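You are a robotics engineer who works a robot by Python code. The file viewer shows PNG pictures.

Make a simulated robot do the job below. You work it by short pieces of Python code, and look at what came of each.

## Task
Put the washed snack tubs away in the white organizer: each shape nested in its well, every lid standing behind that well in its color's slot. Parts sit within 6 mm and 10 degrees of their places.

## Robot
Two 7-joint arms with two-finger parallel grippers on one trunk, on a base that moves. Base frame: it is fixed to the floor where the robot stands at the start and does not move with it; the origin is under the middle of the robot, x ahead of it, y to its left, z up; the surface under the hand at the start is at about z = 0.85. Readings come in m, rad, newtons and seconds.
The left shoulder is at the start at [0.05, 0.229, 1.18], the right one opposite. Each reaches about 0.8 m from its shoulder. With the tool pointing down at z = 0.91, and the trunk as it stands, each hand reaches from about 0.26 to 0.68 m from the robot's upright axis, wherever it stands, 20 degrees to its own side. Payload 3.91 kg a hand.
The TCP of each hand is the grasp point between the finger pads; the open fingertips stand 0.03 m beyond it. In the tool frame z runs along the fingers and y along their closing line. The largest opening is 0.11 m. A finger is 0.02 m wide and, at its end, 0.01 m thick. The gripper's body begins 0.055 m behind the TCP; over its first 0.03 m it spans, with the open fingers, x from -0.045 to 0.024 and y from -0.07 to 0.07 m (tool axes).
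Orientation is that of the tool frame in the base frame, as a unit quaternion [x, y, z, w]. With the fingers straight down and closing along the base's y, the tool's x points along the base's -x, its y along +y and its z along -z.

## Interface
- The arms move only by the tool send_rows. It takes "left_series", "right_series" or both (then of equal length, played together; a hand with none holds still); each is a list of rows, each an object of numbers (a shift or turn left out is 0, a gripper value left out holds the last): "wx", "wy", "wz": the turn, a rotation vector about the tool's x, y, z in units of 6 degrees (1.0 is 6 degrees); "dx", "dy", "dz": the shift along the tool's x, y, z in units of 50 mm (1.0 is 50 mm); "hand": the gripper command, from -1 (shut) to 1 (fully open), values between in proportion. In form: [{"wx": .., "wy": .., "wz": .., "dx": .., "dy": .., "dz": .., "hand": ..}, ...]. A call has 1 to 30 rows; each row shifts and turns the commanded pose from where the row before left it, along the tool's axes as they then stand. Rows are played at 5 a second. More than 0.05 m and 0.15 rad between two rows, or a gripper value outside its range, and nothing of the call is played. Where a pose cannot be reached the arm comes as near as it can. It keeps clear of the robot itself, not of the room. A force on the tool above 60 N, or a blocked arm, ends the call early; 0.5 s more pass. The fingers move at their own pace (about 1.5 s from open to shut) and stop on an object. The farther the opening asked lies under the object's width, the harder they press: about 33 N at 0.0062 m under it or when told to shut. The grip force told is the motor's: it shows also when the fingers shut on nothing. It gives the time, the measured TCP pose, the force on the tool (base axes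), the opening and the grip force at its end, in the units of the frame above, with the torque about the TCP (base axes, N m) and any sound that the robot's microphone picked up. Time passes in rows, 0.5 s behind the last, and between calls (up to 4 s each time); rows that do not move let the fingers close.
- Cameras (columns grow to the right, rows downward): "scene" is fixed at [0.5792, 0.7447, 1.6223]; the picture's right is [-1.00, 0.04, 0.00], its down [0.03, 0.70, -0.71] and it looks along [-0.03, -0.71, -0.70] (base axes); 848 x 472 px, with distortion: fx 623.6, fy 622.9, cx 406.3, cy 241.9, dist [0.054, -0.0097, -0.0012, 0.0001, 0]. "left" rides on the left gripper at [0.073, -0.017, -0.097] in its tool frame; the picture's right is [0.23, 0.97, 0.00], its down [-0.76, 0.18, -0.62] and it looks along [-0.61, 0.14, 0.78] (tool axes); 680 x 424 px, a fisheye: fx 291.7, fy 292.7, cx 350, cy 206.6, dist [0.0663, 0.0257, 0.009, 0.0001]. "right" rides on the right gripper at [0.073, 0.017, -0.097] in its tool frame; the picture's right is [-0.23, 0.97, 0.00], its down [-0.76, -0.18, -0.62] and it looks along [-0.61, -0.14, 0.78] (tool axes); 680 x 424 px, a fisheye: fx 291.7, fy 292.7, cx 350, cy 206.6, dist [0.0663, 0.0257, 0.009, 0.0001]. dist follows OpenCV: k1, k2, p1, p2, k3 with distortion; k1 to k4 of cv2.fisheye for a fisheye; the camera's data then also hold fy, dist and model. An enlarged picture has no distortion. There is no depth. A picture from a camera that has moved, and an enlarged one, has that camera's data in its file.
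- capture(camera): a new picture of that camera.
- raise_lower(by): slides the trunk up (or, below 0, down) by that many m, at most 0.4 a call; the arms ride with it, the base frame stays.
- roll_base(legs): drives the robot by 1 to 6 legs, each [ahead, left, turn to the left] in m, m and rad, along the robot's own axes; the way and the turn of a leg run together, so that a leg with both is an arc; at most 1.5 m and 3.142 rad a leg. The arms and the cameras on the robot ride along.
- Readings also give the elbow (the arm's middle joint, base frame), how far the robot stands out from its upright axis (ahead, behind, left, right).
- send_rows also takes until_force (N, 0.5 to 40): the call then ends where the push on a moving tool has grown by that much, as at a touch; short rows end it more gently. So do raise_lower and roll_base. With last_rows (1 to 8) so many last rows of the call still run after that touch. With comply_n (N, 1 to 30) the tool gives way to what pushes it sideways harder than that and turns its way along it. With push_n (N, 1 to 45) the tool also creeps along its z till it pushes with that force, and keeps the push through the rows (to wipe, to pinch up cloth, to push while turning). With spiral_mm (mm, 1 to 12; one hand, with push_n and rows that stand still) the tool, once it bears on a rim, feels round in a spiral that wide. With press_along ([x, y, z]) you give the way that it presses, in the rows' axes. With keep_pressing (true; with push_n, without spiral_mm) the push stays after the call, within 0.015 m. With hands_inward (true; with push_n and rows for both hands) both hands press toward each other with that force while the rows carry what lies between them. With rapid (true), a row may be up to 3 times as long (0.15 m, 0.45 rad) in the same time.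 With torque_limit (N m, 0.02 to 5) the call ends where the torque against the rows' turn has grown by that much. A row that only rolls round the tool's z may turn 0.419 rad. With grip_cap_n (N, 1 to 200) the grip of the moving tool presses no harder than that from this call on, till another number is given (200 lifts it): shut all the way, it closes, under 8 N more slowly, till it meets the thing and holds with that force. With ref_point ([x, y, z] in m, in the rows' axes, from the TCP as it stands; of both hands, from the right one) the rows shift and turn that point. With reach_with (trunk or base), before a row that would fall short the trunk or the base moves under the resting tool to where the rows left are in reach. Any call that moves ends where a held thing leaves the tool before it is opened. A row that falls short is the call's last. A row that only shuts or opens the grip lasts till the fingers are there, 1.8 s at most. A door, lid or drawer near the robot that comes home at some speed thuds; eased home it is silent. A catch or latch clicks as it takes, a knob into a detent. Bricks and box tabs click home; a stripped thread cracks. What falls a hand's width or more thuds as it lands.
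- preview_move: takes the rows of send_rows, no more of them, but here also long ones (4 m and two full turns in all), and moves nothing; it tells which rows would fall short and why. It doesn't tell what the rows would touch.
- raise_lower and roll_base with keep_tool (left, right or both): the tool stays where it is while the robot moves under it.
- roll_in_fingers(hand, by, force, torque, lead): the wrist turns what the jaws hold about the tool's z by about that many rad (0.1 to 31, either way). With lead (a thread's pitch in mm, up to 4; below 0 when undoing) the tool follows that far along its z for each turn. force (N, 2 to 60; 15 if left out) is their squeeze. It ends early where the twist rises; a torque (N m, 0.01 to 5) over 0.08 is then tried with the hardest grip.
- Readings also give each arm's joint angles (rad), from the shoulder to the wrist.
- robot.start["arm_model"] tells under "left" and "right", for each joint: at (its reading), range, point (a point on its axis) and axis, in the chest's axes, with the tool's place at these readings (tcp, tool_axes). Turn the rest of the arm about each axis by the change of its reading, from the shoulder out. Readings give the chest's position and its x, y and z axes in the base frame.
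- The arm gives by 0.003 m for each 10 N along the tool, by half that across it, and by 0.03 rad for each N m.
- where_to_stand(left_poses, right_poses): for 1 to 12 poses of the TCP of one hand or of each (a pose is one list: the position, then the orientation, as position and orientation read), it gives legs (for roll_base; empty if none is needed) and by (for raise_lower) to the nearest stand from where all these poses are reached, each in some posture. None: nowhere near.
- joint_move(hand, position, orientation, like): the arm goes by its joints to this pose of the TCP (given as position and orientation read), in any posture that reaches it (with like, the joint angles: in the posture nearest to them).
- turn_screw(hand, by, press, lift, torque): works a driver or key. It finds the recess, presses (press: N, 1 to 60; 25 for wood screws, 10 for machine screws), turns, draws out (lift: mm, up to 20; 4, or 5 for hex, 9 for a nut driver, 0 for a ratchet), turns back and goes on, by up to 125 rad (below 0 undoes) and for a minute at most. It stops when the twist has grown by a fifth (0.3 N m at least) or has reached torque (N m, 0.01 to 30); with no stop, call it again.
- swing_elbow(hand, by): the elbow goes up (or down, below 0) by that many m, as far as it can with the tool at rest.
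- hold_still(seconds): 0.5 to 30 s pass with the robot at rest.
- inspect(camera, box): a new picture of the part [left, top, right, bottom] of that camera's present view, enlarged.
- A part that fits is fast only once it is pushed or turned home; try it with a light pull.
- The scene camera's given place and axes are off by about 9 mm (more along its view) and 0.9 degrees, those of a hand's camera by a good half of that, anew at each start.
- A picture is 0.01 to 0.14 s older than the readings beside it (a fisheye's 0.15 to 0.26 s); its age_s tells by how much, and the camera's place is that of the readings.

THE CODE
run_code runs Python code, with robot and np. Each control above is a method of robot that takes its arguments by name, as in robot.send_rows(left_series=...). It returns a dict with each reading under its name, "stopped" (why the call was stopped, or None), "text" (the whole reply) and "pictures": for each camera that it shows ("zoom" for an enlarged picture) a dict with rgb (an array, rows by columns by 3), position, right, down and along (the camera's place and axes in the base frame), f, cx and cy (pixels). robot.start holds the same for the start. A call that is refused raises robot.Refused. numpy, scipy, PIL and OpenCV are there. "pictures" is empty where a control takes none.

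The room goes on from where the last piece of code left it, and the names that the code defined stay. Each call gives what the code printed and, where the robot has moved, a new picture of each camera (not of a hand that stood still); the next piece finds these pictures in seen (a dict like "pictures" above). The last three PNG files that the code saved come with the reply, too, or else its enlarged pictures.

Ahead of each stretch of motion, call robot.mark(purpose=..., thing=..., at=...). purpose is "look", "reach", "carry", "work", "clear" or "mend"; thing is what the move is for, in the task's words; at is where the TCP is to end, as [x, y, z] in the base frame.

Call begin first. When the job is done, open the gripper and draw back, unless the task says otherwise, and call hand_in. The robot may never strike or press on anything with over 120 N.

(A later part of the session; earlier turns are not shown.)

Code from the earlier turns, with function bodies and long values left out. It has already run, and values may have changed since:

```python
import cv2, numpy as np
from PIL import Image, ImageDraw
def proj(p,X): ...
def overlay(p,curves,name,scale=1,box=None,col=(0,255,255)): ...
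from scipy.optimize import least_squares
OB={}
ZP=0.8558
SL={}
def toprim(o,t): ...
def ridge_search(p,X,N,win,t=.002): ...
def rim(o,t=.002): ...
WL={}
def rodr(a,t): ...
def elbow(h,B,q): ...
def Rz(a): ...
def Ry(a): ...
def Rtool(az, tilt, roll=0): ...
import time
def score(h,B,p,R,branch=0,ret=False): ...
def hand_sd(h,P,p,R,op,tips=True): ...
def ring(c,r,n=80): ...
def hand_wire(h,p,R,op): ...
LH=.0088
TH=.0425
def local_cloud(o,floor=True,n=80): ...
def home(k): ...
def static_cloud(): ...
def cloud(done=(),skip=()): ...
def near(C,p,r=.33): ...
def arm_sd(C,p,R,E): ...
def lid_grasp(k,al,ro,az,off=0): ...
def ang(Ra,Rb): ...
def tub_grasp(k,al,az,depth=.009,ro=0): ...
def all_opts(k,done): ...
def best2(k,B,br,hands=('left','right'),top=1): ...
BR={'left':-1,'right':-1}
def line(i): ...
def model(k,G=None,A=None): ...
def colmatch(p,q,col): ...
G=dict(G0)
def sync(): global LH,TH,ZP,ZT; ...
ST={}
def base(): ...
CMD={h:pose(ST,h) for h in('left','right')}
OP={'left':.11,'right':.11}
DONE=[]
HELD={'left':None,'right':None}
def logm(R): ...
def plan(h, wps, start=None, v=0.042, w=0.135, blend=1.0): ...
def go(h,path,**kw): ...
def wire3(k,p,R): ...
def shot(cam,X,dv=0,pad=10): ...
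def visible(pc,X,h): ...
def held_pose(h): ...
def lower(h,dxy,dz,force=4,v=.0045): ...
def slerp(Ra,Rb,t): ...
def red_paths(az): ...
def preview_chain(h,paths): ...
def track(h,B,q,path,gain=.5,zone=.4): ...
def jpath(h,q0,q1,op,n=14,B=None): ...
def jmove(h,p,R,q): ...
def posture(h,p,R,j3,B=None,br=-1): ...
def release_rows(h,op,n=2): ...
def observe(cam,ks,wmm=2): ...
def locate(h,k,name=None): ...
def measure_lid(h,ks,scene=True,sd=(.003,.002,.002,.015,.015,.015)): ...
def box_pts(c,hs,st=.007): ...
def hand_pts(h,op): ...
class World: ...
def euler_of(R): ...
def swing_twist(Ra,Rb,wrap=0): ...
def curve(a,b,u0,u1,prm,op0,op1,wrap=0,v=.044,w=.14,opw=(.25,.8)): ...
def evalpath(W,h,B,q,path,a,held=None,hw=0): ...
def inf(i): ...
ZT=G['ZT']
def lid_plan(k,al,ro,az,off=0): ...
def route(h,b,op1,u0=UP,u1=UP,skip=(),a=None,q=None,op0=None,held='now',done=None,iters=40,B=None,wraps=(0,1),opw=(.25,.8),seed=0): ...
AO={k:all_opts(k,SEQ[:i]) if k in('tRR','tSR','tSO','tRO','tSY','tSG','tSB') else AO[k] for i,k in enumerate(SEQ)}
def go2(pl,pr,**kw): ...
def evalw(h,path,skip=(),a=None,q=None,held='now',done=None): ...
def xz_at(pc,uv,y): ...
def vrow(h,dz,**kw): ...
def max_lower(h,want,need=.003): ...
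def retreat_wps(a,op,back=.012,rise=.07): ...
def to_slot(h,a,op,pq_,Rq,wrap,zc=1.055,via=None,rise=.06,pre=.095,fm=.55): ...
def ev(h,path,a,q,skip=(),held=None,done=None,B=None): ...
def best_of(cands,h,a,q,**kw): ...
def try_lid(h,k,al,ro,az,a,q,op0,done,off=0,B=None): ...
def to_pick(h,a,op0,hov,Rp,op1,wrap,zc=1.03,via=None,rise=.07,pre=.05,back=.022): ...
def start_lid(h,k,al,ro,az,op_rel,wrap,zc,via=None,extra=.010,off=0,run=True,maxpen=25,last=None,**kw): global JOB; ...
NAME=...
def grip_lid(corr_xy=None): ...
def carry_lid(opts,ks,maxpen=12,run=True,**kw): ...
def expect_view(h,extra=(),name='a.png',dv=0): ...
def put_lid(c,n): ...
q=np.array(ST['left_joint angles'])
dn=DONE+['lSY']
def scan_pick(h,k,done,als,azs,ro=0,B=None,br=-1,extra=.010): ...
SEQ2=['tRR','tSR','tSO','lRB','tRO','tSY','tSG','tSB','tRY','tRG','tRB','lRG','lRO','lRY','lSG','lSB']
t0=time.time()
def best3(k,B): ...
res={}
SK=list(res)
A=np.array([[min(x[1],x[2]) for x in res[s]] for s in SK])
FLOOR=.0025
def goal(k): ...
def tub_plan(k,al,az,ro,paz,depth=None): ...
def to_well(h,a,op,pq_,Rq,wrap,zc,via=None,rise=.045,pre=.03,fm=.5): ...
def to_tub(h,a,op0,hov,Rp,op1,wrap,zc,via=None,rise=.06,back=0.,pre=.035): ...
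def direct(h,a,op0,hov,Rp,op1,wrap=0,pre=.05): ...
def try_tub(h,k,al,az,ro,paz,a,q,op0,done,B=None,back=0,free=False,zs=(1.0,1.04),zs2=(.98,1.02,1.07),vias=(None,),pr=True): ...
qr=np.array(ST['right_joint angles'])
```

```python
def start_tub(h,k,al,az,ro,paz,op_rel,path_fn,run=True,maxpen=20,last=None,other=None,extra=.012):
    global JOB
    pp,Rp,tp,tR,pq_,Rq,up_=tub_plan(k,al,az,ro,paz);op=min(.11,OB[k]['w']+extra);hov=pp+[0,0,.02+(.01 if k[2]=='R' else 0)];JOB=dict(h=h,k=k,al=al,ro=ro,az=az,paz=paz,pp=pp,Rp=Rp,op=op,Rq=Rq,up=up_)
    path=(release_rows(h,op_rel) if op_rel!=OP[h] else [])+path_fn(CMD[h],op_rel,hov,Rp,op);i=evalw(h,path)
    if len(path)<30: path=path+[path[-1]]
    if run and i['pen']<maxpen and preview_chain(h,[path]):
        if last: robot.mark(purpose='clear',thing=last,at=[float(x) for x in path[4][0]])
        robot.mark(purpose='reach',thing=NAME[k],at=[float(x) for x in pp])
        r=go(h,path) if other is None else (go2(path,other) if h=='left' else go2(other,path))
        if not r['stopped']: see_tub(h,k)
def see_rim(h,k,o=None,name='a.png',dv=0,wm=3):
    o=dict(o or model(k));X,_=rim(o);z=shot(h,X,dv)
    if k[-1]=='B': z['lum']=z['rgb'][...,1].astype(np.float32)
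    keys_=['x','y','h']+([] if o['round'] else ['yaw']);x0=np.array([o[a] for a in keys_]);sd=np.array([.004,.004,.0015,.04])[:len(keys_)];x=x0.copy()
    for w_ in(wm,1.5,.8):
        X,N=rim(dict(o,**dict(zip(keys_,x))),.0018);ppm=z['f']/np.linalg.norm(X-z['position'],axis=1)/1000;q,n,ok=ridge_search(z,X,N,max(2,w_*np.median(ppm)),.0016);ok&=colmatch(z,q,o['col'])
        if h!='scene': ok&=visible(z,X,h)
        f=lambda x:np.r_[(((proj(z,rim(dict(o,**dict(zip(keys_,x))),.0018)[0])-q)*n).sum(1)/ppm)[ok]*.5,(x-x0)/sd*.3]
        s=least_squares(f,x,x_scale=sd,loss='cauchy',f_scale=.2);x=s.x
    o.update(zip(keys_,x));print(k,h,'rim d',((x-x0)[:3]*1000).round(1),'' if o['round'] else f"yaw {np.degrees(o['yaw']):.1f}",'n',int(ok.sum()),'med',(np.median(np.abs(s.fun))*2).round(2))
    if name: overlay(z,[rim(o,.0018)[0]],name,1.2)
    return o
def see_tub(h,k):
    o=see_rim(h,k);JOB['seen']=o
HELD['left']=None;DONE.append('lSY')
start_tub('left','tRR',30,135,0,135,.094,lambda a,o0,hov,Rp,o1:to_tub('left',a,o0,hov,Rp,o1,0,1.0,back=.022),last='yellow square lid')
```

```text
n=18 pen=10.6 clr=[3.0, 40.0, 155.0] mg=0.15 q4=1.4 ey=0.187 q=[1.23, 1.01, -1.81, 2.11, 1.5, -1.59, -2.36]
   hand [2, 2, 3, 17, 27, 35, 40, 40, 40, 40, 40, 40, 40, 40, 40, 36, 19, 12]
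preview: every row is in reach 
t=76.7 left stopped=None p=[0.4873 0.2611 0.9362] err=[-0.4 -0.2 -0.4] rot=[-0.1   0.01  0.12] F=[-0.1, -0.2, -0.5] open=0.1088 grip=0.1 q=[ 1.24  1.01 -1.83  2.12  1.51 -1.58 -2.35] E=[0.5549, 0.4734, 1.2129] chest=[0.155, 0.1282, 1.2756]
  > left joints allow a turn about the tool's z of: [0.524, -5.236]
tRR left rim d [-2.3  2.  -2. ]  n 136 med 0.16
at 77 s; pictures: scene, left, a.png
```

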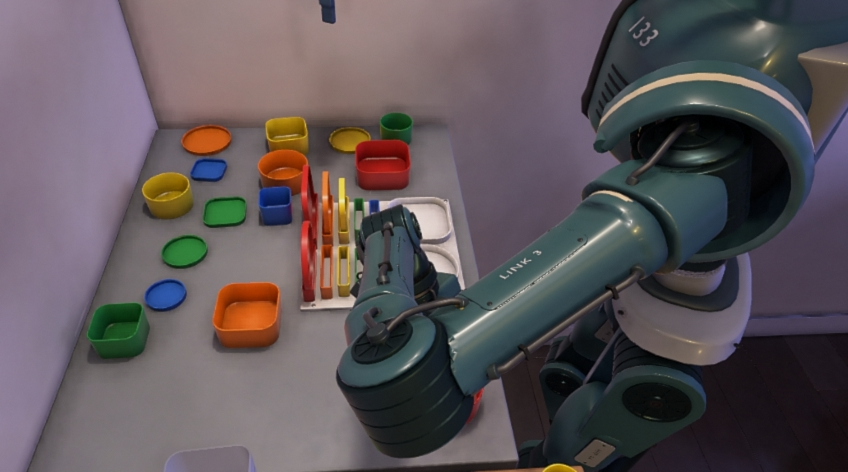

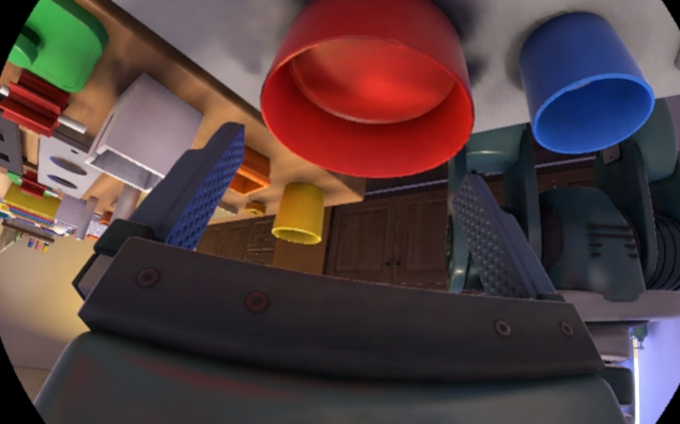

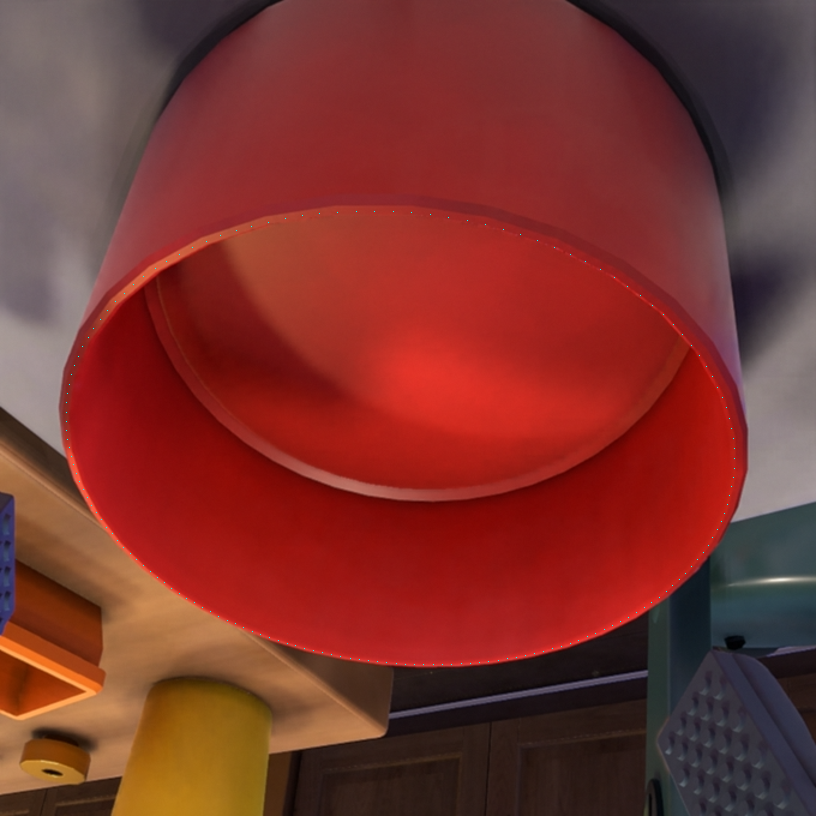

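```python
def grip_tub(d=None):
    J=JOB;h,k,Rp=J['h'],J['k'],J['Rp'];p0,R0_=home(k)
    if d is None:
        e=np.array([J['seen']['x'],J['seen']['y'],0])-[p0[0],p0[1],0];d=Rp[:,1]*(e@Rp[:,1])*.8
    pp=J['pp']+np.r_[d[:2],0];p=CMD[h][0];n=int(np.ceil((p[2]-pp[2])/.0048));path=[(np.r_[pp[:2],p[2]+(pp[2]-p[2])*t],Rp,OP[h]) for t in np.arange(1,n+1)/n];r=go(h,path,until_force=4)
    if r['stopped']: return False
    r=go(h,[(pp,Rp,OB[k]['w']-.015)]*2);tp=Rp.T@(p0+np.r_[d[:2],0]-pp);tp[1]=0;tR=Rp.T@Rz(J['az']);HELD[h]=(k,tp,tR,OB[k]['w'])
    return abs(r[h+'_opening']-OB[k]['w'])<.0045 and r[h+'_gripper_force']>20
def carry_tub(opts,maxpen=10,run=True,other=None,**kw):
    J=JOB;h,k,Rq=J['h'],J['k'],J['Rq'];_,tp,tR,_=HELD[h];pq_=goal(k)[0]+[0,0,J['up']]-Rq@tp
    path,i=best_of([(o,to_well(h,CMD[h],OP[h],pq_,Rq,*o,**kw)) for o in opts],h,CMD[h],np.array(ST[h+'_joint angles']),held=HELD[h],done=DONE);print(inf(i))
    if run and i['pen']<maxpen and preview_chain(h,[path,[(pq_-[0,0,J['up']-.005],Rq,0)]]):
        robot.mark(purpose='carry',thing=NAME[k],at=[float(a) for a in pq_-[0,0,J['up']]]);path=path+([path[-1]] if len(path)!=30 else [])
        r=go(h,path) if other is None else (go2(path,other) if h=='left' else go2(other,path));return not r['stopped']
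def tub_view(h,name='a.png',dv=0):
    k=HELD[h][0];pl,Rl=held_pose(h);o=model('w'+k[1]);wl=toprim(o,.0018)[:2];top=wire3(k,pl,Rl);X=np.vstack(top+wl);zl=shot(h,X,dv,pad=15);zs=shot('scene',X)
    im=Image.new('RGB',(1500,820));im.paste(overlay(zs,top+wl,None,1.7,box=(220,0,625,475)),(0,0));im.paste(overlay(zl,top+wl,None,1.19),(690,0));im.save(name)
if grip_tub() and carry_tub([(0,.98),(0,.97)]): tub_view('left')
```

```text
t=78.6 left stopped=None p=[0.4871 0.2599 0.9084] err=[-0.4 -1.2  1.8] rot=[-0.18  0.04  0.25] F=[0.2, -0.2, 0.5] open=0.1088 grip=0.1 q=[ 1.18  0.98 -1.85  2.06  1.46 -1.53 -2.37] E=[0.5568, 0.4665, 1.1997] chest=[0.1549, 0.1283, 1.2756]
  > left joints allow a turn about the tool's z of: [0.524, -5.411]
t=79.4 left stopped=None p=[0.4874 0.2599 0.9085] err=[-0.1 -1.2  1.9] rot=[-0.18  0.04  0.25] F=[0.6, 0.4, 0.1] open=0.1023 grip=32.9 q=[ 1.18  0.98 -1.85  2.06  1.46 -1.53 -2.37] E=[0.5568, 0.4665, 1.1997] chest=[0.155, 0.1283, 1.2756]
  > left joints allow a turn about the tool's z of: [0.524, -5.411]
n=11 pen=0.1 clr=[20.0, 4.0, 151.0] mg=0.35 q4=1.49 ey=0.251 q=[1.28, 0.27, -1.75, 1.49, 1.72, -1.62, -2.25] opt=(0, 0.97)
preview: every row is in reach 
t=82.1 left stopped=None p=[0.4969 0.0304 0.9346] err=[1.3 0.2 0.3] rot=[ 0.06 -0.    0.03] F=[0.7, 0.0, -0.1] open=0.1023 grip=33.1 q=[ 1.26  0.27 -1.72  1.5   1.7  -1.64 -2.24] E=[0.5857, 0.253, 1.1798] chest=[0.1552, 0.1278, 1.2744]
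  > left joints allow a turn about the tool's z of: [0.698, -5.585]
at 82 s; pictures: scene, left, a.png
```

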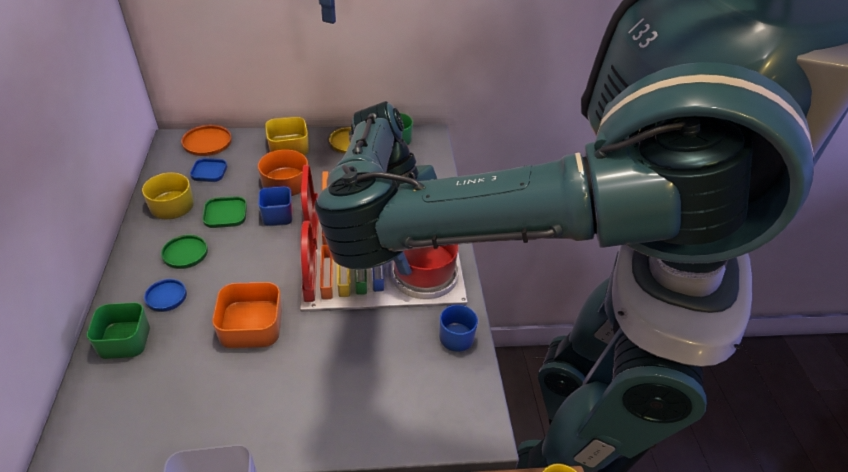

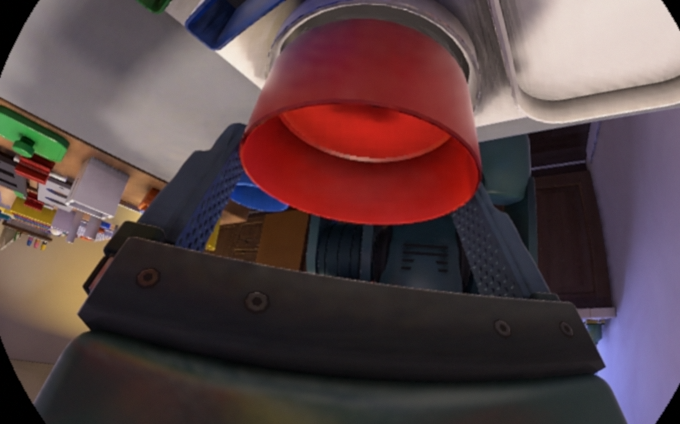

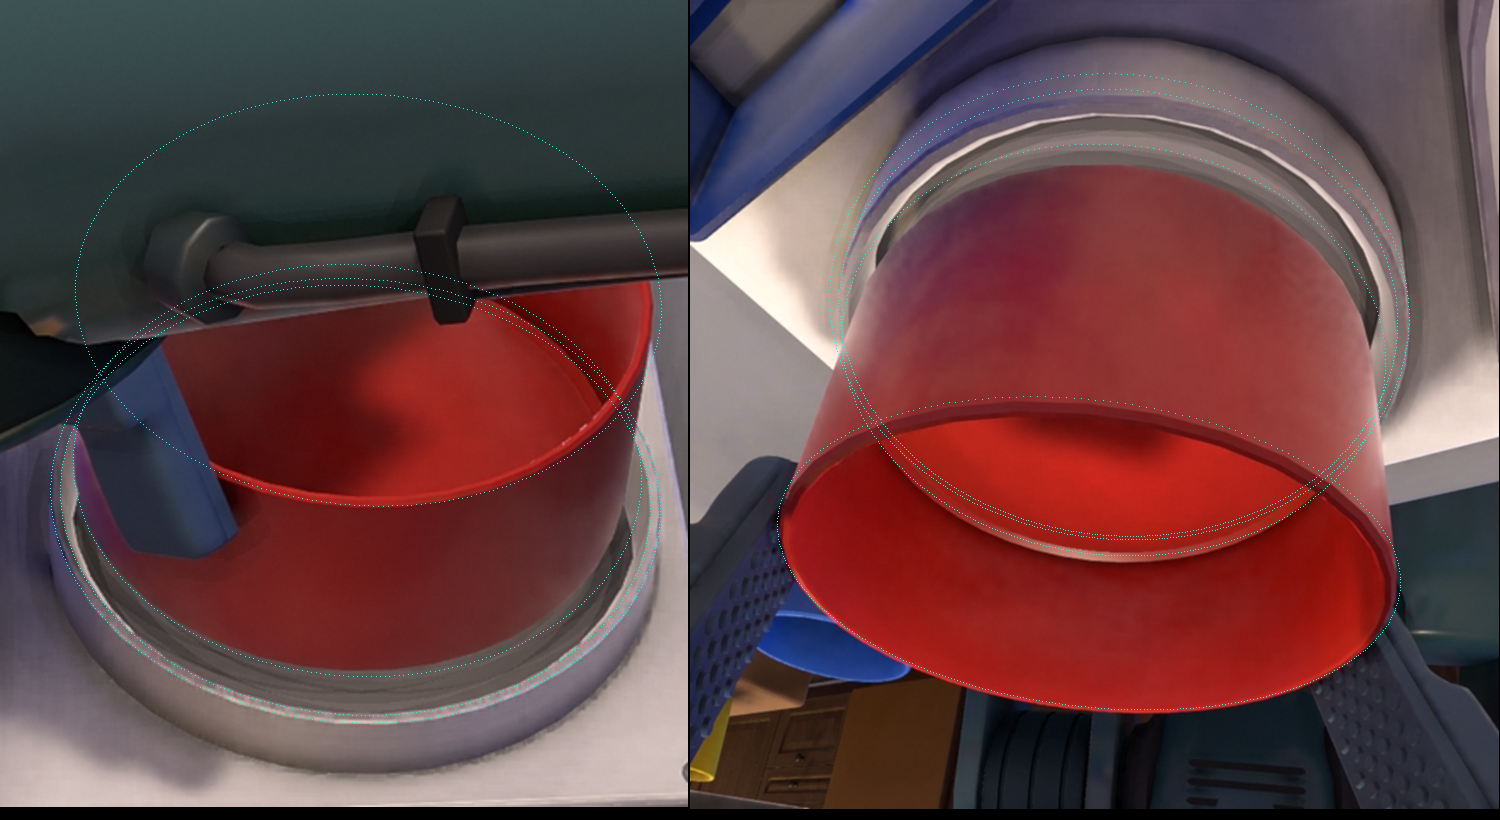

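```python
r=lower('left',[-.0013,.0006],.0215)
q=np.array(ST['left_joint angles']);dn=DONE+['tRR']
for o in((0,-90.4,0,-90),(0,-.4,0,0),(0,179.6,0,180),(15,-90.4,0,-90),(15,179.6,0,180),(0,89.6,0,90)): try_tub('left','tSO',*o,CMD['left'],q,.11,dn+['tSR'],zs=(1.03,1.06),zs2=(1.04,1.07),vias=(None,(.62,.16)))
```

```text
t=83.9 left stopped=stopped in row 5 (left hand): the force on the tool changed by as much as was asked; the commanded pose now lies on the row's line, as far along as the tool got p=[0.4956 0.0301 0.9155] err=[ 1.3 -0.7  2.7] rot=[-0.06  0.08 -0.09] F=[0.1, -0.6, 0.8] open=0.1023 grip=33.3 q=[ 1.23  0.26 -1.74  1.46  1.67 -1.62 -2.26] E=[0.5813, 0.2499, 1.1676] chest=[0.1552, 0.1278, 1.2744]
  > left joints allow a turn about the tool's z of: [0.698, -5.585]
  > stopped in row 5 (left hand): the force on the tool changed by as much as was asked; the commanded pose now lies on the row's line, as far along as the tool got
tSO left (0, -90, 0, -90) clr pick/place 24 3 
   n=23 pen=3.2 clr=[3.0, 40.0, 146.0] mg=0.32 q4=1.18 ey=0.251 q=[1.43, 0.61, -1.84, 1.18, 1.59, -1.21, -0.56] opt=(0, 1.06) 
   n=17 pen=0.1 clr=[27.0, 4.0, 124.0] mg=0.47 q4=1.16 ey=0.186 q=[1.5, 0.06, -1.85, 1.55, 1.5, -1.29, 0.38] opt=(0, 1.07, (0.62, 0.16))
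tSO left (0, 0, 0, 0) clr pick/place 40 3 
   n=34 pen=3.0 clr=[3.0, 40.0, 146.0] mg=0.34 q4=1.18 ey=0.251 q=[1.5, 0.59, -1.96, 1.18, 1.68, -1.15, 1.01] opt=(1, 1.06) 
   n=17 pen=0.1 clr=[40.0, 4.0, 124.0] mg=0.44 q4=1.16 ey=0.179 q=[1.58, 0.04, -1.94, 1.55, 1.59, -1.2, 1.95] opt=(0, 1.07, (0.62, 0.16))
tSO left (0, 180, 0, 180) clr pick/place 40 3 
   n=14 pen=2.4 clr=[3.0, 40.0, 146.0] mg=0.31 q4=1.18 ey=0.251 q=[1.37, 0.62, -1.73, 1.18, 1.52, -1.26, -2.13] opt=(0, 1.06) 
   n=17 pen=0.1 clr=[40.0, 4.0, 124.0] mg=0.48 q4=1.16 ey=0.192 q=[1.43, 0.08, -1.76, 1.55, 1.43, -1.37, -1.2] opt=(0, 1.07, (0.62, 0.16))
tSO left (15, -90, 0, -90) clr pick/place 24 3 
   n=23 pen=2.9 clr=[3.0, 40.0, 148.0] mg=0.35 q4=1.27 ey=0.251 q=[1.31, 0.76, -1.64, 1.27, 1.63, -1.06, -0.67] opt=(0, 1.03) 
   n=17 pen=0.1 clr=[26.0, 4.0, 166.0] mg=0.41 q4=1.25 ey=0.238 q=[1.38, 0.24, -1.74, 1.75, 1.23, -1.16, 0.45] opt=(0, 1.07, (0.62, 0.16))
tSO left (15, 180, 0, 180) clr pick/place 40 3 
   n=14 pen=2.5 clr=[3.0, 40.0, 145.0] mg=0.29 q4=0.83 ey=0.251 q=[1.35, 0.48, -1.71, 0.83, 1.77, -1.45, -2.4] opt=(0, 1.06) 
   n=17 pen=0.1 clr=[40.0, 4.0, 102.0] mg=0.43 q4=0.8 ey=0.202 q=[1.42, 0.12, -1.75, 1.43, 1.71, -1.31, -1.42] opt=(0, 1.07, (0.62, 0.16))
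tSO left (0, 90, 0, 90) clr pick/place 24 3 
   n=14 pen=2153.9 clr=[3.0, 40.0, 146.0] mg=0.0 q4=1.47 ey=0.251 q=[1.95, 0.38, -2.57, 1.61, 1.62, -0.53, -3.0] opt=(0, 1.06) 
   n=16 pen=3252.7 clr=[27.0, 4.0, 113.0] mg=0.0 q4=1.55 ey=0.186 q=[1.5, 0.06, -1.85, 1.55, 1.51, -1.29, -2.76] opt=(0, 1.04, (0.62, 0.16))
at 84 s; pictures: scene, left
```

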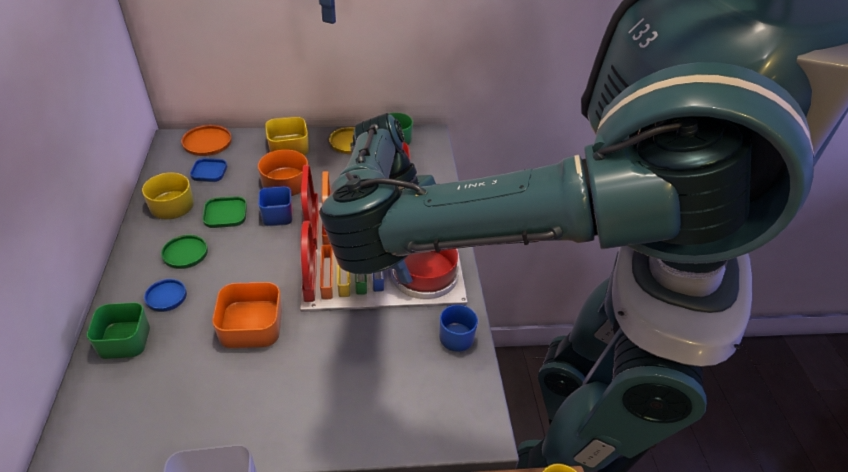

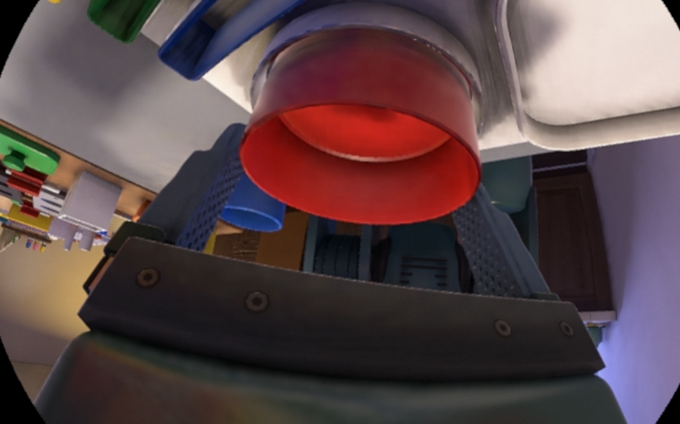

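```python
CMD['left']=(np.array([.4946,.0305,.915]),CMD['left'][1]);HELD['left']=None;DONE.append('tRR')
def mutual(pl,pr):
    n=max(len(pl),len(pr));pl=pl+[pl[-1]]*(n-len(pl));pr=pr+[pr[-1]]*(n-len(pr));Bc=base();tl=track('left',Bc,np.array(ST['left_joint angles']),pl);tr=track('right',Bc,np.array(ST['right_joint angles']),pr);d=[]
    for a,b,x,y in zip(pl,pr,tl,tr):
        E=elbow('right',Bc,y[0]);W=b[0]-.19*b[1][:,2];C=np.vstack([hand_wire('right',*b)[::3]]+[ring(W+(E-W)*t,.055,24) for t in np.linspace(0,1,7)])
        d.append(min(min(hand_sd('left',C,*a).values()),arm_sd(C,a[0],a[1],elbow('left',Bc,x[0]))))
    print('mutual',round(min(d),3),'right elbow y',round(min(elbow('right',Bc,y[0])[1] for y in tr),3));return min(d)
ppR,RpR,_,_,_,RqR,upR=tub_plan('tSR',10,-89.7,0,-90);hovR=ppR+[0,0,.03]
pr_=[CMD['right']+(.11,)]*2+direct('right',CMD['right'],.11,hovR,RpR,.11);evalw('right',pr_)
JR=dict(h='right',k='tSR',al=10,ro=0,az=-89.7,paz=-90,pp=ppR,Rp=RpR,op=.11,Rq=RqR,up=upR)
ppL,RpL,*_=tub_plan('tSO',0,179.6,0,180);fn=lambda a,o0,hov,Rp,o1:to_tub('left',a,o0,hov,Rp,o1,0,1.05)
pl_=release_rows('left',.11)+fn(CMD['left'],.11,ppL+[0,0,.02],RpL,.104)
if mutual(pl_,pr_)>.035 and preview_chain('right',[pr_]):
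    start_tub('left','tSO',0,179.6,0,180,.11,fn,last='red round tub',other=pr_+[pr_[-1]]);JL=JOB
    JR['seen']=see_rim('right','tSR',name='b.png')
    o=see_rim('scene','tRR',dict(model('tRR'),x=WL['R']['x'],y=WL['R']['y'],z=ZP),'c.png')
```

```text
n=15 pen=51.6 clr=[12.0, 40.0, 33.0] mg=0.23 q4=1.05 ey=-0.348 q=[1.4, 0.51, -1.8, 1.45, -1.84, 1.33, -0.99]
   hand [40, 40, 40, 40, 40, 40, 40, 40, 40, 40, 40, 40, 36, 17, 11]
mutual 0.121 right elbow y -0.348
preview: every row is in reach 
n=15 pen=4.8 clr=[3.0, 40.0, 147.0] mg=0.32 q4=1.18 ey=0.251 q=[1.37, 0.62, -1.72, 1.18, 1.52, -1.26, -2.13]
   hand [2, 2, 12, 40, 40, 40, 40, 40, 40, 34, 24, 40, 39, 19, 13]
preview: every row is in reach 
t=87.8 left stopped=None p=[0.7663 0.1245 0.9351] err=[ 0.4  1.1 -0.5] rot=[0.11 0.11 0.29] F=[-1.1, 0.2, -0.8] open=0.1038 grip=0.1 q=[ 1.31  0.63 -1.63  1.19  1.45 -1.31 -2.13] E=[0.594, 0.3565, 1.2076] chest=[0.1555, 0.1272, 1.2744]
  > left joints allow a turn about the tool's z of: [0.873, -5.061]
  > right joints allow a turn about the tool's z of: [4.538, -1.92]
t=87.8 right stopped=None p=[ 0.5498 -0.2407  0.9357] err=[-1.7  1.8 -0.3] rot=[ 0.35 -0.21  0.12] F=[0.2, 0.0, 0.6] open=0.11 grip=0.1 q=[ 1.32  0.53 -1.69  1.46 -1.91  1.4  -1.  ] E=[0.2928, -0.3392, 1.2044] chest=[0.1555, 0.1272, 1.2744]
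  > left joints allow a turn about the tool's z of: [0.873, -5.061]
  > right joints allow a turn about the tool's z of: [4.538, -1.92]
tSO left rim d [-1.4 -0.5  0.2] yaw -0.2 n 117 med 0.14
tSR right rim d [ 0.3 -2.6 -0. ] yaw 0.0 n 123 med 0.12
tRR scene rim d [0. 0. 0.]  n 0 med 0.0
at 88 s; pictures: scene, right, left, a.png, b.png, c.png
```

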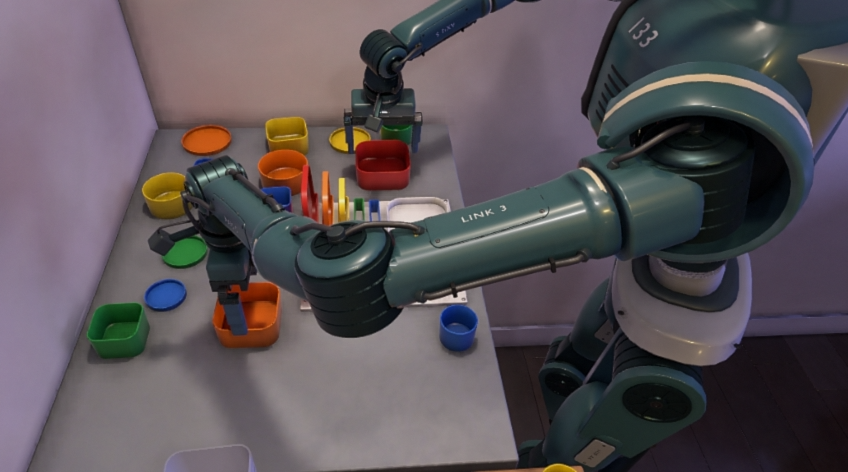

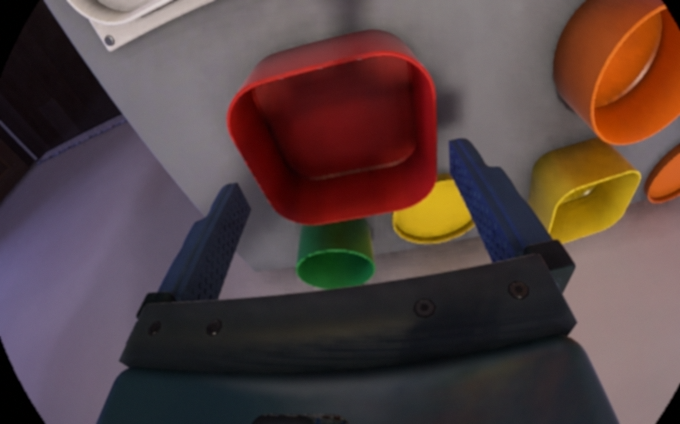

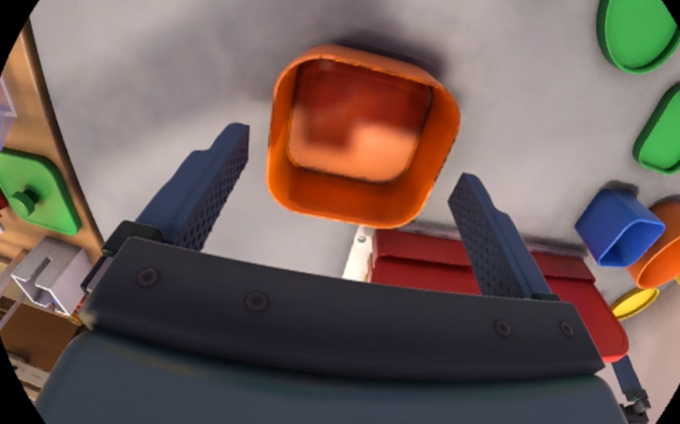

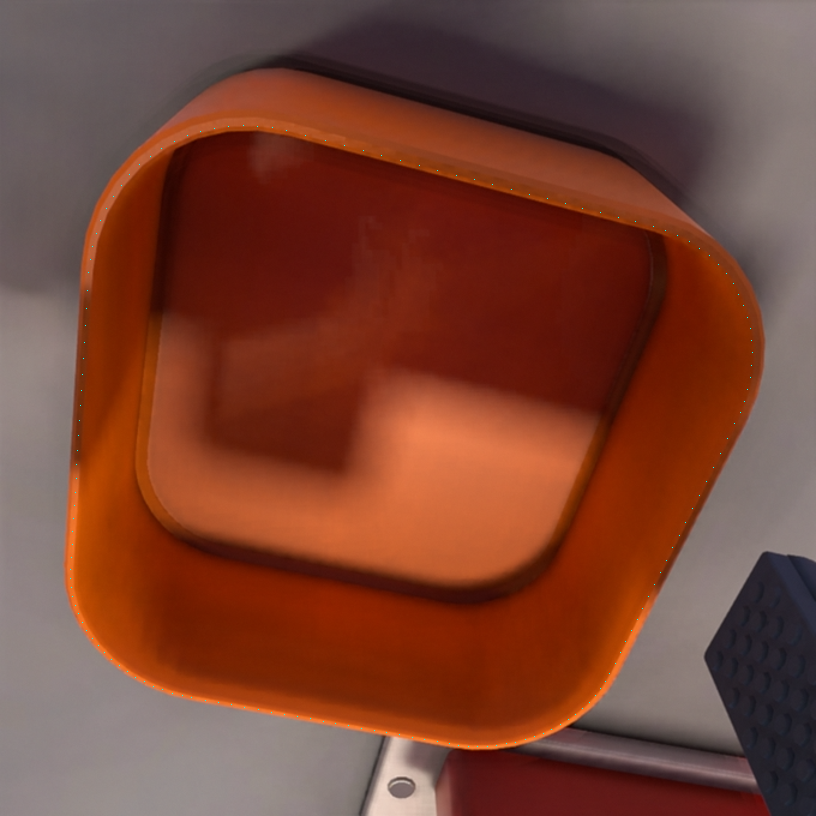

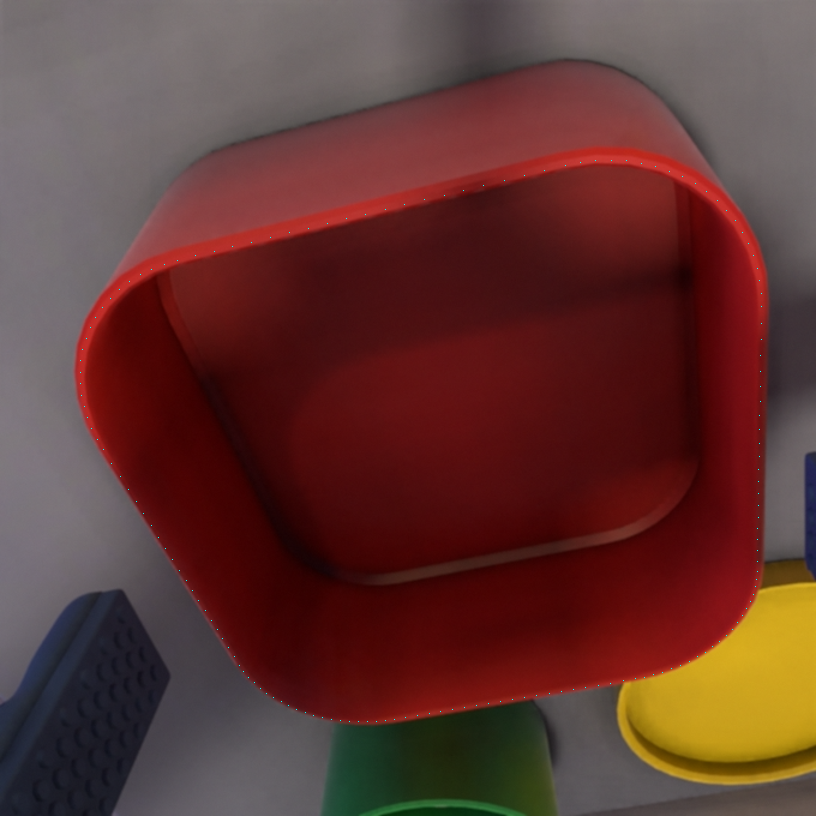

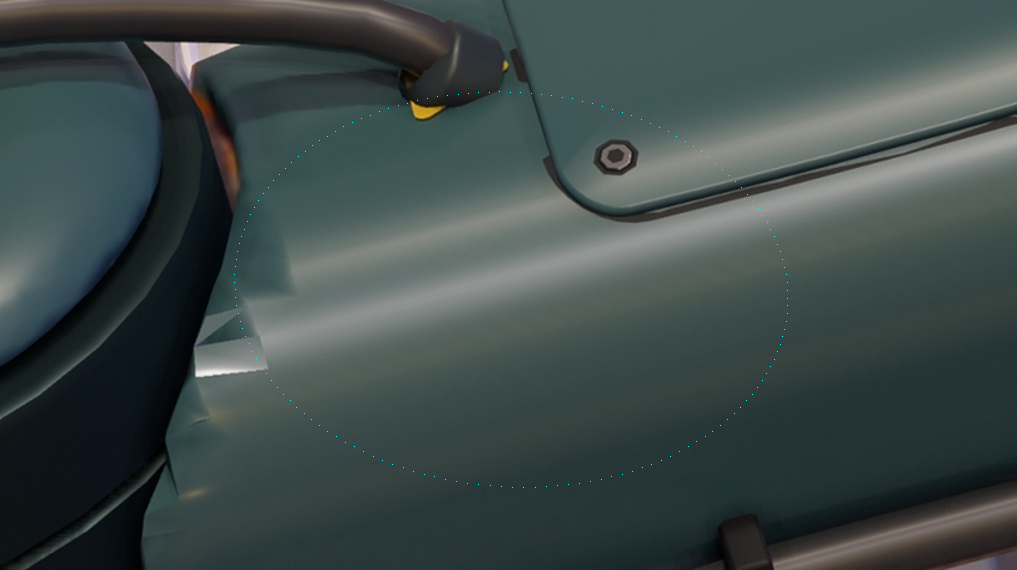

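```python
CMD['right']=(CMD['right'][0]+[-.0006,.0022,-.0002],CMD['right'][1])
ppR=JR['pp']+[0,0,0];ppL=JL['pp']+[-.0008,-.0005,0]
def down(h,pp,n): p,R=CMD[h];return [(np.r_[p[:2]+(pp[:2]-p[:2])*min(1,t*3),p[2]+(pp[2]-p[2])*t],R,OP[h]) for t in np.arange(1,n+1)/n]
robot.mark(purpose='reach',thing='red square tub and orange square tub',at=[float(x) for x in ppR])
r=go2(down('left',ppL,7),down('right',ppR,7),until_force=4)
if not r['stopped']:
    r=go2([CMD['left']+(OB['tSO']['w']-.015,)]*2,[CMD['right']+(OB['tSR']['w']-.015,)]*2)
    for J,pp_,d in((JL,ppL,[-.0012,-.0005,0]),(JR,ppR,[0,-.0003,0])):
        tp=J['Rp'].T@(home(J['k'])[0]+d-pp_);tp[1]=0;HELD[J['h']]=(J['k'],tp,J['Rp'].T@Rz(J['az']),OB[J['k']]['w'])
    JOB=JR
    if carry_tub([(0,.97),(0,.96)],rise=.035,pre=.02): tub_view('right')
```

```text
t=89.6 left stopped=None p=[0.7661 0.1242 0.9157] err=[1.  1.3 0.1] rot=[0.12 0.23 0.29] F=[0.7, 0.4, 0.5] open=0.1038 grip=0.0 q=[ 1.28  0.61 -1.63  1.15  1.44 -1.27 -2.14] E=[0.5934, 0.354, 1.1976] chest=[0.1556, 0.1271, 1.2744]
  > left joints allow a turn about the tool's z of: [0.873, -5.061]
  > right joints allow a turn about the tool's z of: [4.538, -1.92]
t=89.6 right stopped=None p=[ 0.5517 -0.2444  0.9062] err=[ 0.2 -1.9  0.2] rot=[ 0.35 -0.21  0.12] F=[0.0, 0.1, 0.4] open=0.11 grip=0.0 q=[ 1.28  0.5  -1.7   1.39 -1.94  1.34 -1.03] E=[0.2935, -0.3313, 1.1889] chest=[0.1556, 0.1271, 1.2744]
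  > left joints allow a turn about the tool's z of: [0.873, -5.061]
  > right joints allow a turn about the tool's z of: [4.538, -1.92]
t=90.6 left stopped=None p=[0.766  0.1241 0.9158] err=[0.9 1.2 0.2] rot=[0.11 0.11 0.29] F=[0.0, 1.0, -0.1] open=0.0909 grip=32.9 q=[ 1.28  0.61 -1.63  1.15  1.44 -1.27 -2.14] E=[0.5934, 0.354, 1.1976] chest=[0.1555, 0.1272, 1.2744]
  > left joints allow a turn about the tool's z of: [0.873, -5.061]
  > right joints allow a turn about the tool's z of: [4.538, -1.92]
t=90.6 right stopped=None p=[ 0.5517 -0.2445  0.9062] err=[ 0.2 -2.   0.2] rot=[ 0.35 -0.21  0.12] F=[0.1, -0.8, -0.2] open=0.1024 grip=33.4 q=[ 1.28  0.5  -1.7   1.39 -1.94  1.34 -1.03] E=[0.2935, -0.3313, 1.1889] chest=[0.1555, 0.1272, 1.2744]
  > left joints allow a turn about the tool's z of: [0.873, -5.061]
  > right joints allow a turn about the tool's z of: [4.538, -1.92]
n=8 pen=0.0 clr=[20.0, 4.0, 205.0] mg=0.46 q4=1.41 ey=-0.339 q=[1.28, 0.35, -1.73, 1.76, -1.99, 1.53, -0.53] opt=(0, 0.96)
preview: every row is in reach 
t=92.6 right stopped=None p=[ 0.4927 -0.0893  0.9358] err=[ 0.1 -0.2  2.1] rot=[ 0.18 -0.18  0.05] F=[-0.1, -0.7, -1.2] open=0.1024 grip=32.6 q=[ 1.28  0.35 -1.72  1.77 -1.99  1.53 -0.53] E=[0.3234, -0.3013, 1.1853] chest=[0.1556, 0.1271, 1.2744]
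  > right joints allow a turn about the tool's z of: [3.84, -2.443]
at 93 s; pictures: scene, right, left, a.png
```

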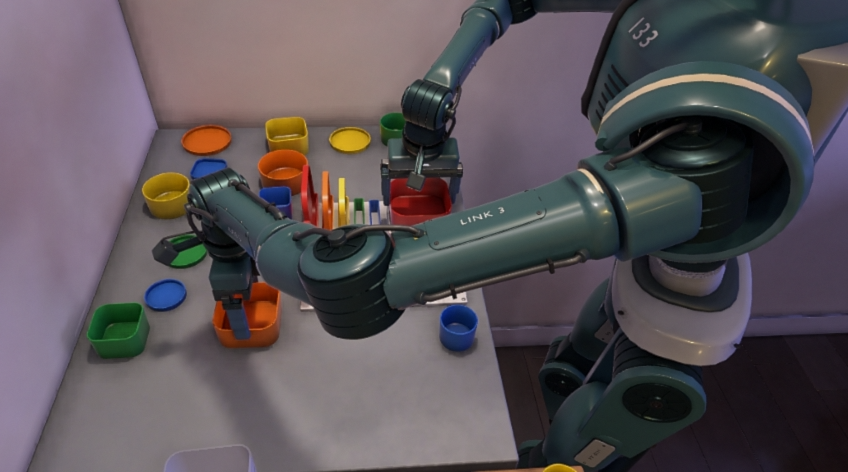

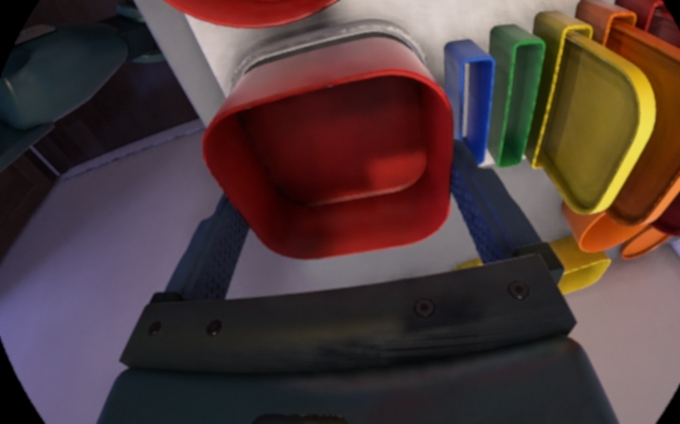

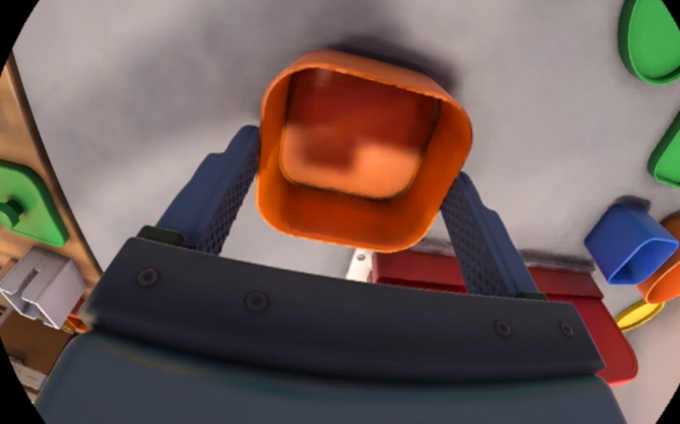

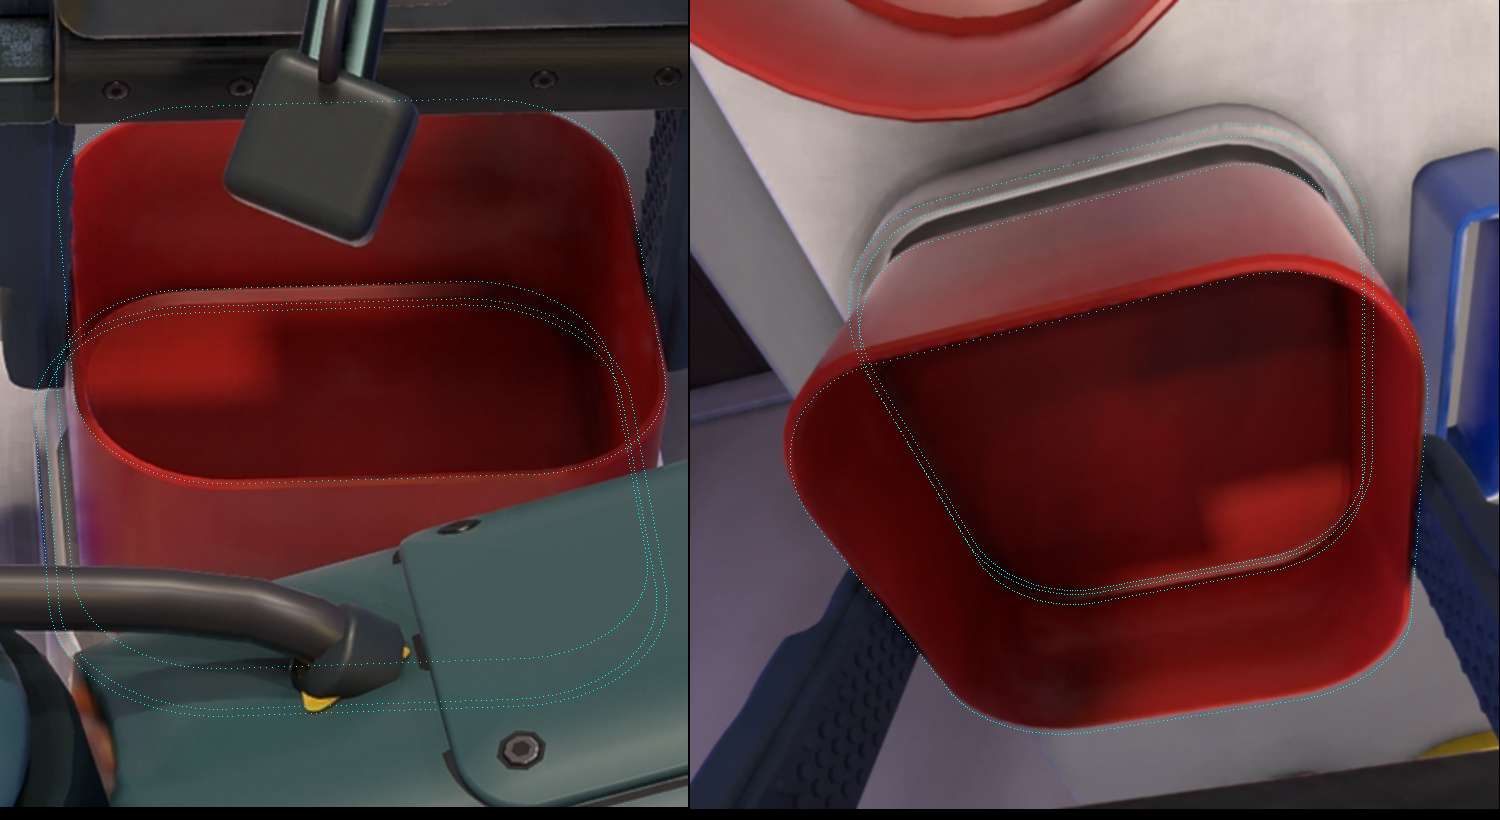

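```python
r=lower('right',[0,-.0012],.0205,v=.0042)
if r['stopped']: CMD['right']=(np.array([.4926,-.0903,r['right_position'][2]]),JR['Rq'])
a=CMD['right'];wait=np.array([.60,-.275,1.14]);OP['right']=.11
pr_=release_rows('right',.11)+plan('right',[(a[0]+[0,0,.04],a[1],.7),(np.array([.53,-.19,1.04]),slerp(a[1],Rtool(-60,0),.5)),(wait,Rtool(-60,0))]);OP['right']=.088
hr=HELD['right'];HELD['right']=None;DONE.append('tSR');evalw('right',pr_)
JOB=JL;_,tp,tR,_=HELD['left'];pq_=goal('tSO')[0]+[0,0,JL['up']]-JL['Rq']@tp
pl_=[CMD['left']+(OP['left'],)]*1+to_well('left',CMD['left'],OP['left'],pq_,JL['Rq'],0,1.06,(.62,.16));evalw('left',pl_);m=mutual(pl_,pr_);print(pq_)
```

```text
t=94.1 right stopped=None p=[ 0.4927 -0.0908  0.9148] err=[ 0.1 -0.5  1.6] rot=[ 0.18 -0.18  0.05] F=[-0.3, -0.9, -0.3] open=0.1024 grip=33.5 q=[ 1.24  0.35 -1.75  1.74 -2.02  1.49 -0.54] E=[0.3238, -0.2999, 1.1742] chest=[0.1556, 0.1272, 1.2744]
  > right joints allow a turn about the tool's z of: [4.014, -2.443]
n=12 pen=5.1 clr=[3.0, 40.0, 205.0] mg=0.33 q4=1.19 ey=-0.353 q=[1.64, 0.49, -1.51, 1.19, -1.54, 1.68, -1.82]
   hand [3, 3, 8, 33, 40, 40, 40, 40, 40, 40, 40, 40]
n=18 pen=1808.8 clr=[40.0, 0.0, -43.0] mg=0.46 q4=1.15 ey=0.196 q=[1.35, 0.09, -1.68, 1.56, 1.36, -1.44, -1.21]
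   hand [40, 40, 40, 40, 40, 40, 40, 40, 40, 40, 40, 40, 40, 40, 40, 40, 40, 40]
   held [0, 7, 29, 20, 11, 27, 40, 40, 40, 40, 40, 40, 40, 40, 40, 30, 15, 9]
mutual 0.076 right elbow y -0.353
[ 0.493  -0.0897  0.9732]
at 94 s; pictures: scene, right
```

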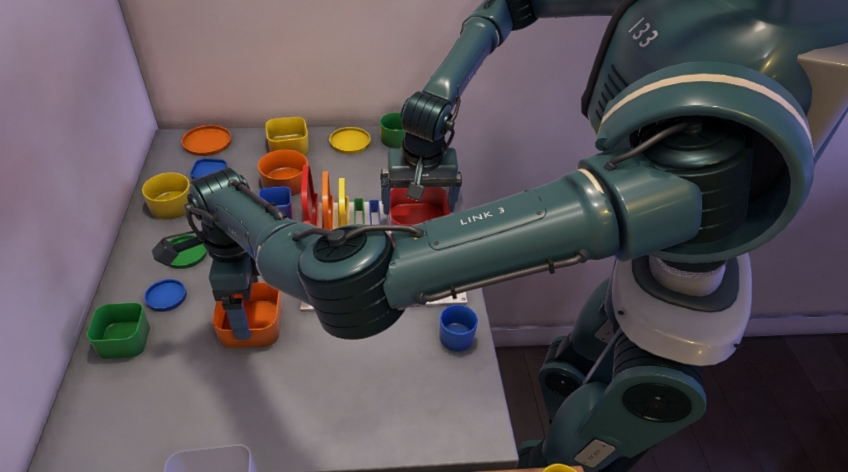

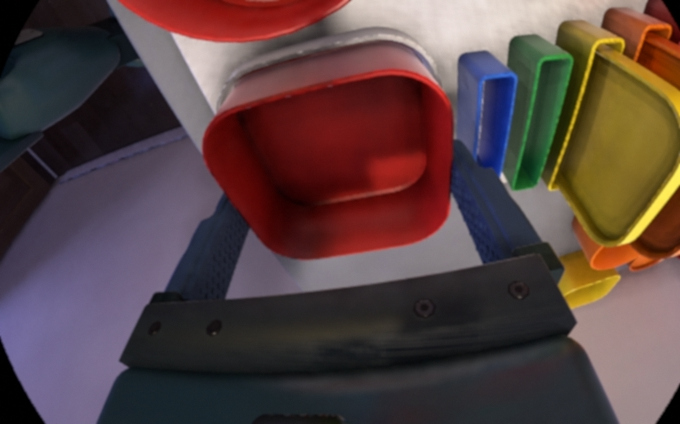

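```python
pl_=[CMD['left']+(OP['left'],)]*1+to_well('left',CMD['left'],OP['left'],pq_,JL['Rq'],0,1.05,(.63,.18),rise=.075);i=evalw('left',pl_);m=mutual(pl_,pr_)
if m>.04 and preview_chain('right',[pr_]):
    robot.mark(purpose='clear',thing='red square tub',at=[float(x) for x in wait]);robot.mark(purpose='carry',thing=NAME['tSO'],at=[float(a) for a in pq_-[0,0,.04]])
    r=go2(pl_+[pl_[-1]],pr_)
    SEAT={}
    for k in('tSR','tRR'):
        w=WL[k[1]];o=dict(model(k),x=w['x'],y=w['y'],yaw=np.radians(.7),z=ZP);SEAT[k]=o
        see_rim('left',k,o,name=None);see_rim('scene',k,o,name=None)
    def tub_view(h,name='a.png',dv=0):
        k=HELD[h][0];pl,Rl=held_pose(h);prev='t'+k[1]+'ROYGB'['ROYGB'.index(k[2])-1];o=SEAT[prev];wl=toprim(o,.0018)[:2];top=wire3(k,pl,Rl);X=np.vstack(top+wl);zl=shot(h,X,dv,pad=15);zs=shot('scene',X)
        im=Image.new('RGB',(1500,820));im.paste(overlay(zs,top+wl,None,1.7,box=(220,0,625,475)),(0,0));im.paste(overlay(zl,top+wl,None,1.19),(690,0));im.save(name)
    tub_view('left')
```

```text
n=18 pen=1724.4 clr=[40.0, 0.0, -43.0] mg=0.47 q4=1.15 ey=0.197 q=[1.35, 0.09, -1.67, 1.56, 1.35, -1.45, -1.21]
   hand [40, 40, 40, 40, 40, 40, 40, 40, 40, 40, 40, 40, 40, 40, 40, 40, 40, 40]
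   held [0, 8, 31, 28, 18, 28, 40, 40, 40, 40, 40, 40, 40, 40, 40, 31, 15, 9]
mutual 0.076 right elbow y -0.353
preview: every row is in reach 
t=98.2 left stopped=None p=[ 0.4934 -0.0894  0.9726] err=[ 0.4  0.3 -0.6] rot=[0.23 0.12 0.33] F=[0.2, -0.3, -0.4] open=0.0909 grip=32.8 q=[ 1.36  0.09 -1.68  1.55  1.37 -1.44 -1.21] E=[0.5757, 0.1963, 1.2091] chest=[0.1556, 0.1266, 1.272]
  > left joints allow a turn about the tool's z of: [1.745, -4.538]
  > right joints allow a turn about the tool's z of: [4.712, -1.047]
t=98.2 right stopped=None p=[ 0.5998 -0.2772  1.1413] err=[-0.2 -2.2  1.3] rot=[ 0.   -0.    0.25] F=[-0.3, -0.1, 0.7] open=0.1101 grip=0.1 q=[ 1.63  0.49 -1.48  1.19 -1.57  1.7  -1.83] E=[0.3089, -0.3356, 1.2914] chest=[0.1556, 0.1266, 1.272]
  > left joints allow a turn about the tool's z of: [1.745, -4.538]
  > right joints allow a turn about the tool's z of: [4.712, -1.047]
tSR left rim d [-0.7  0.4 -2. ] yaw 0.3 n 61 med 0.14
tSR scene rim d [ 1.8 -0.2  0.4] yaw 3.1 n 54 med 0.18
tRR left rim d [-1.7  0.3 -4.7]  n 135 med 0.24
tRR scene rim d [-1.4 -7.1 -4.9]  n 141 med 0.17
at 98 s; pictures: scene, right, left, a.png
```

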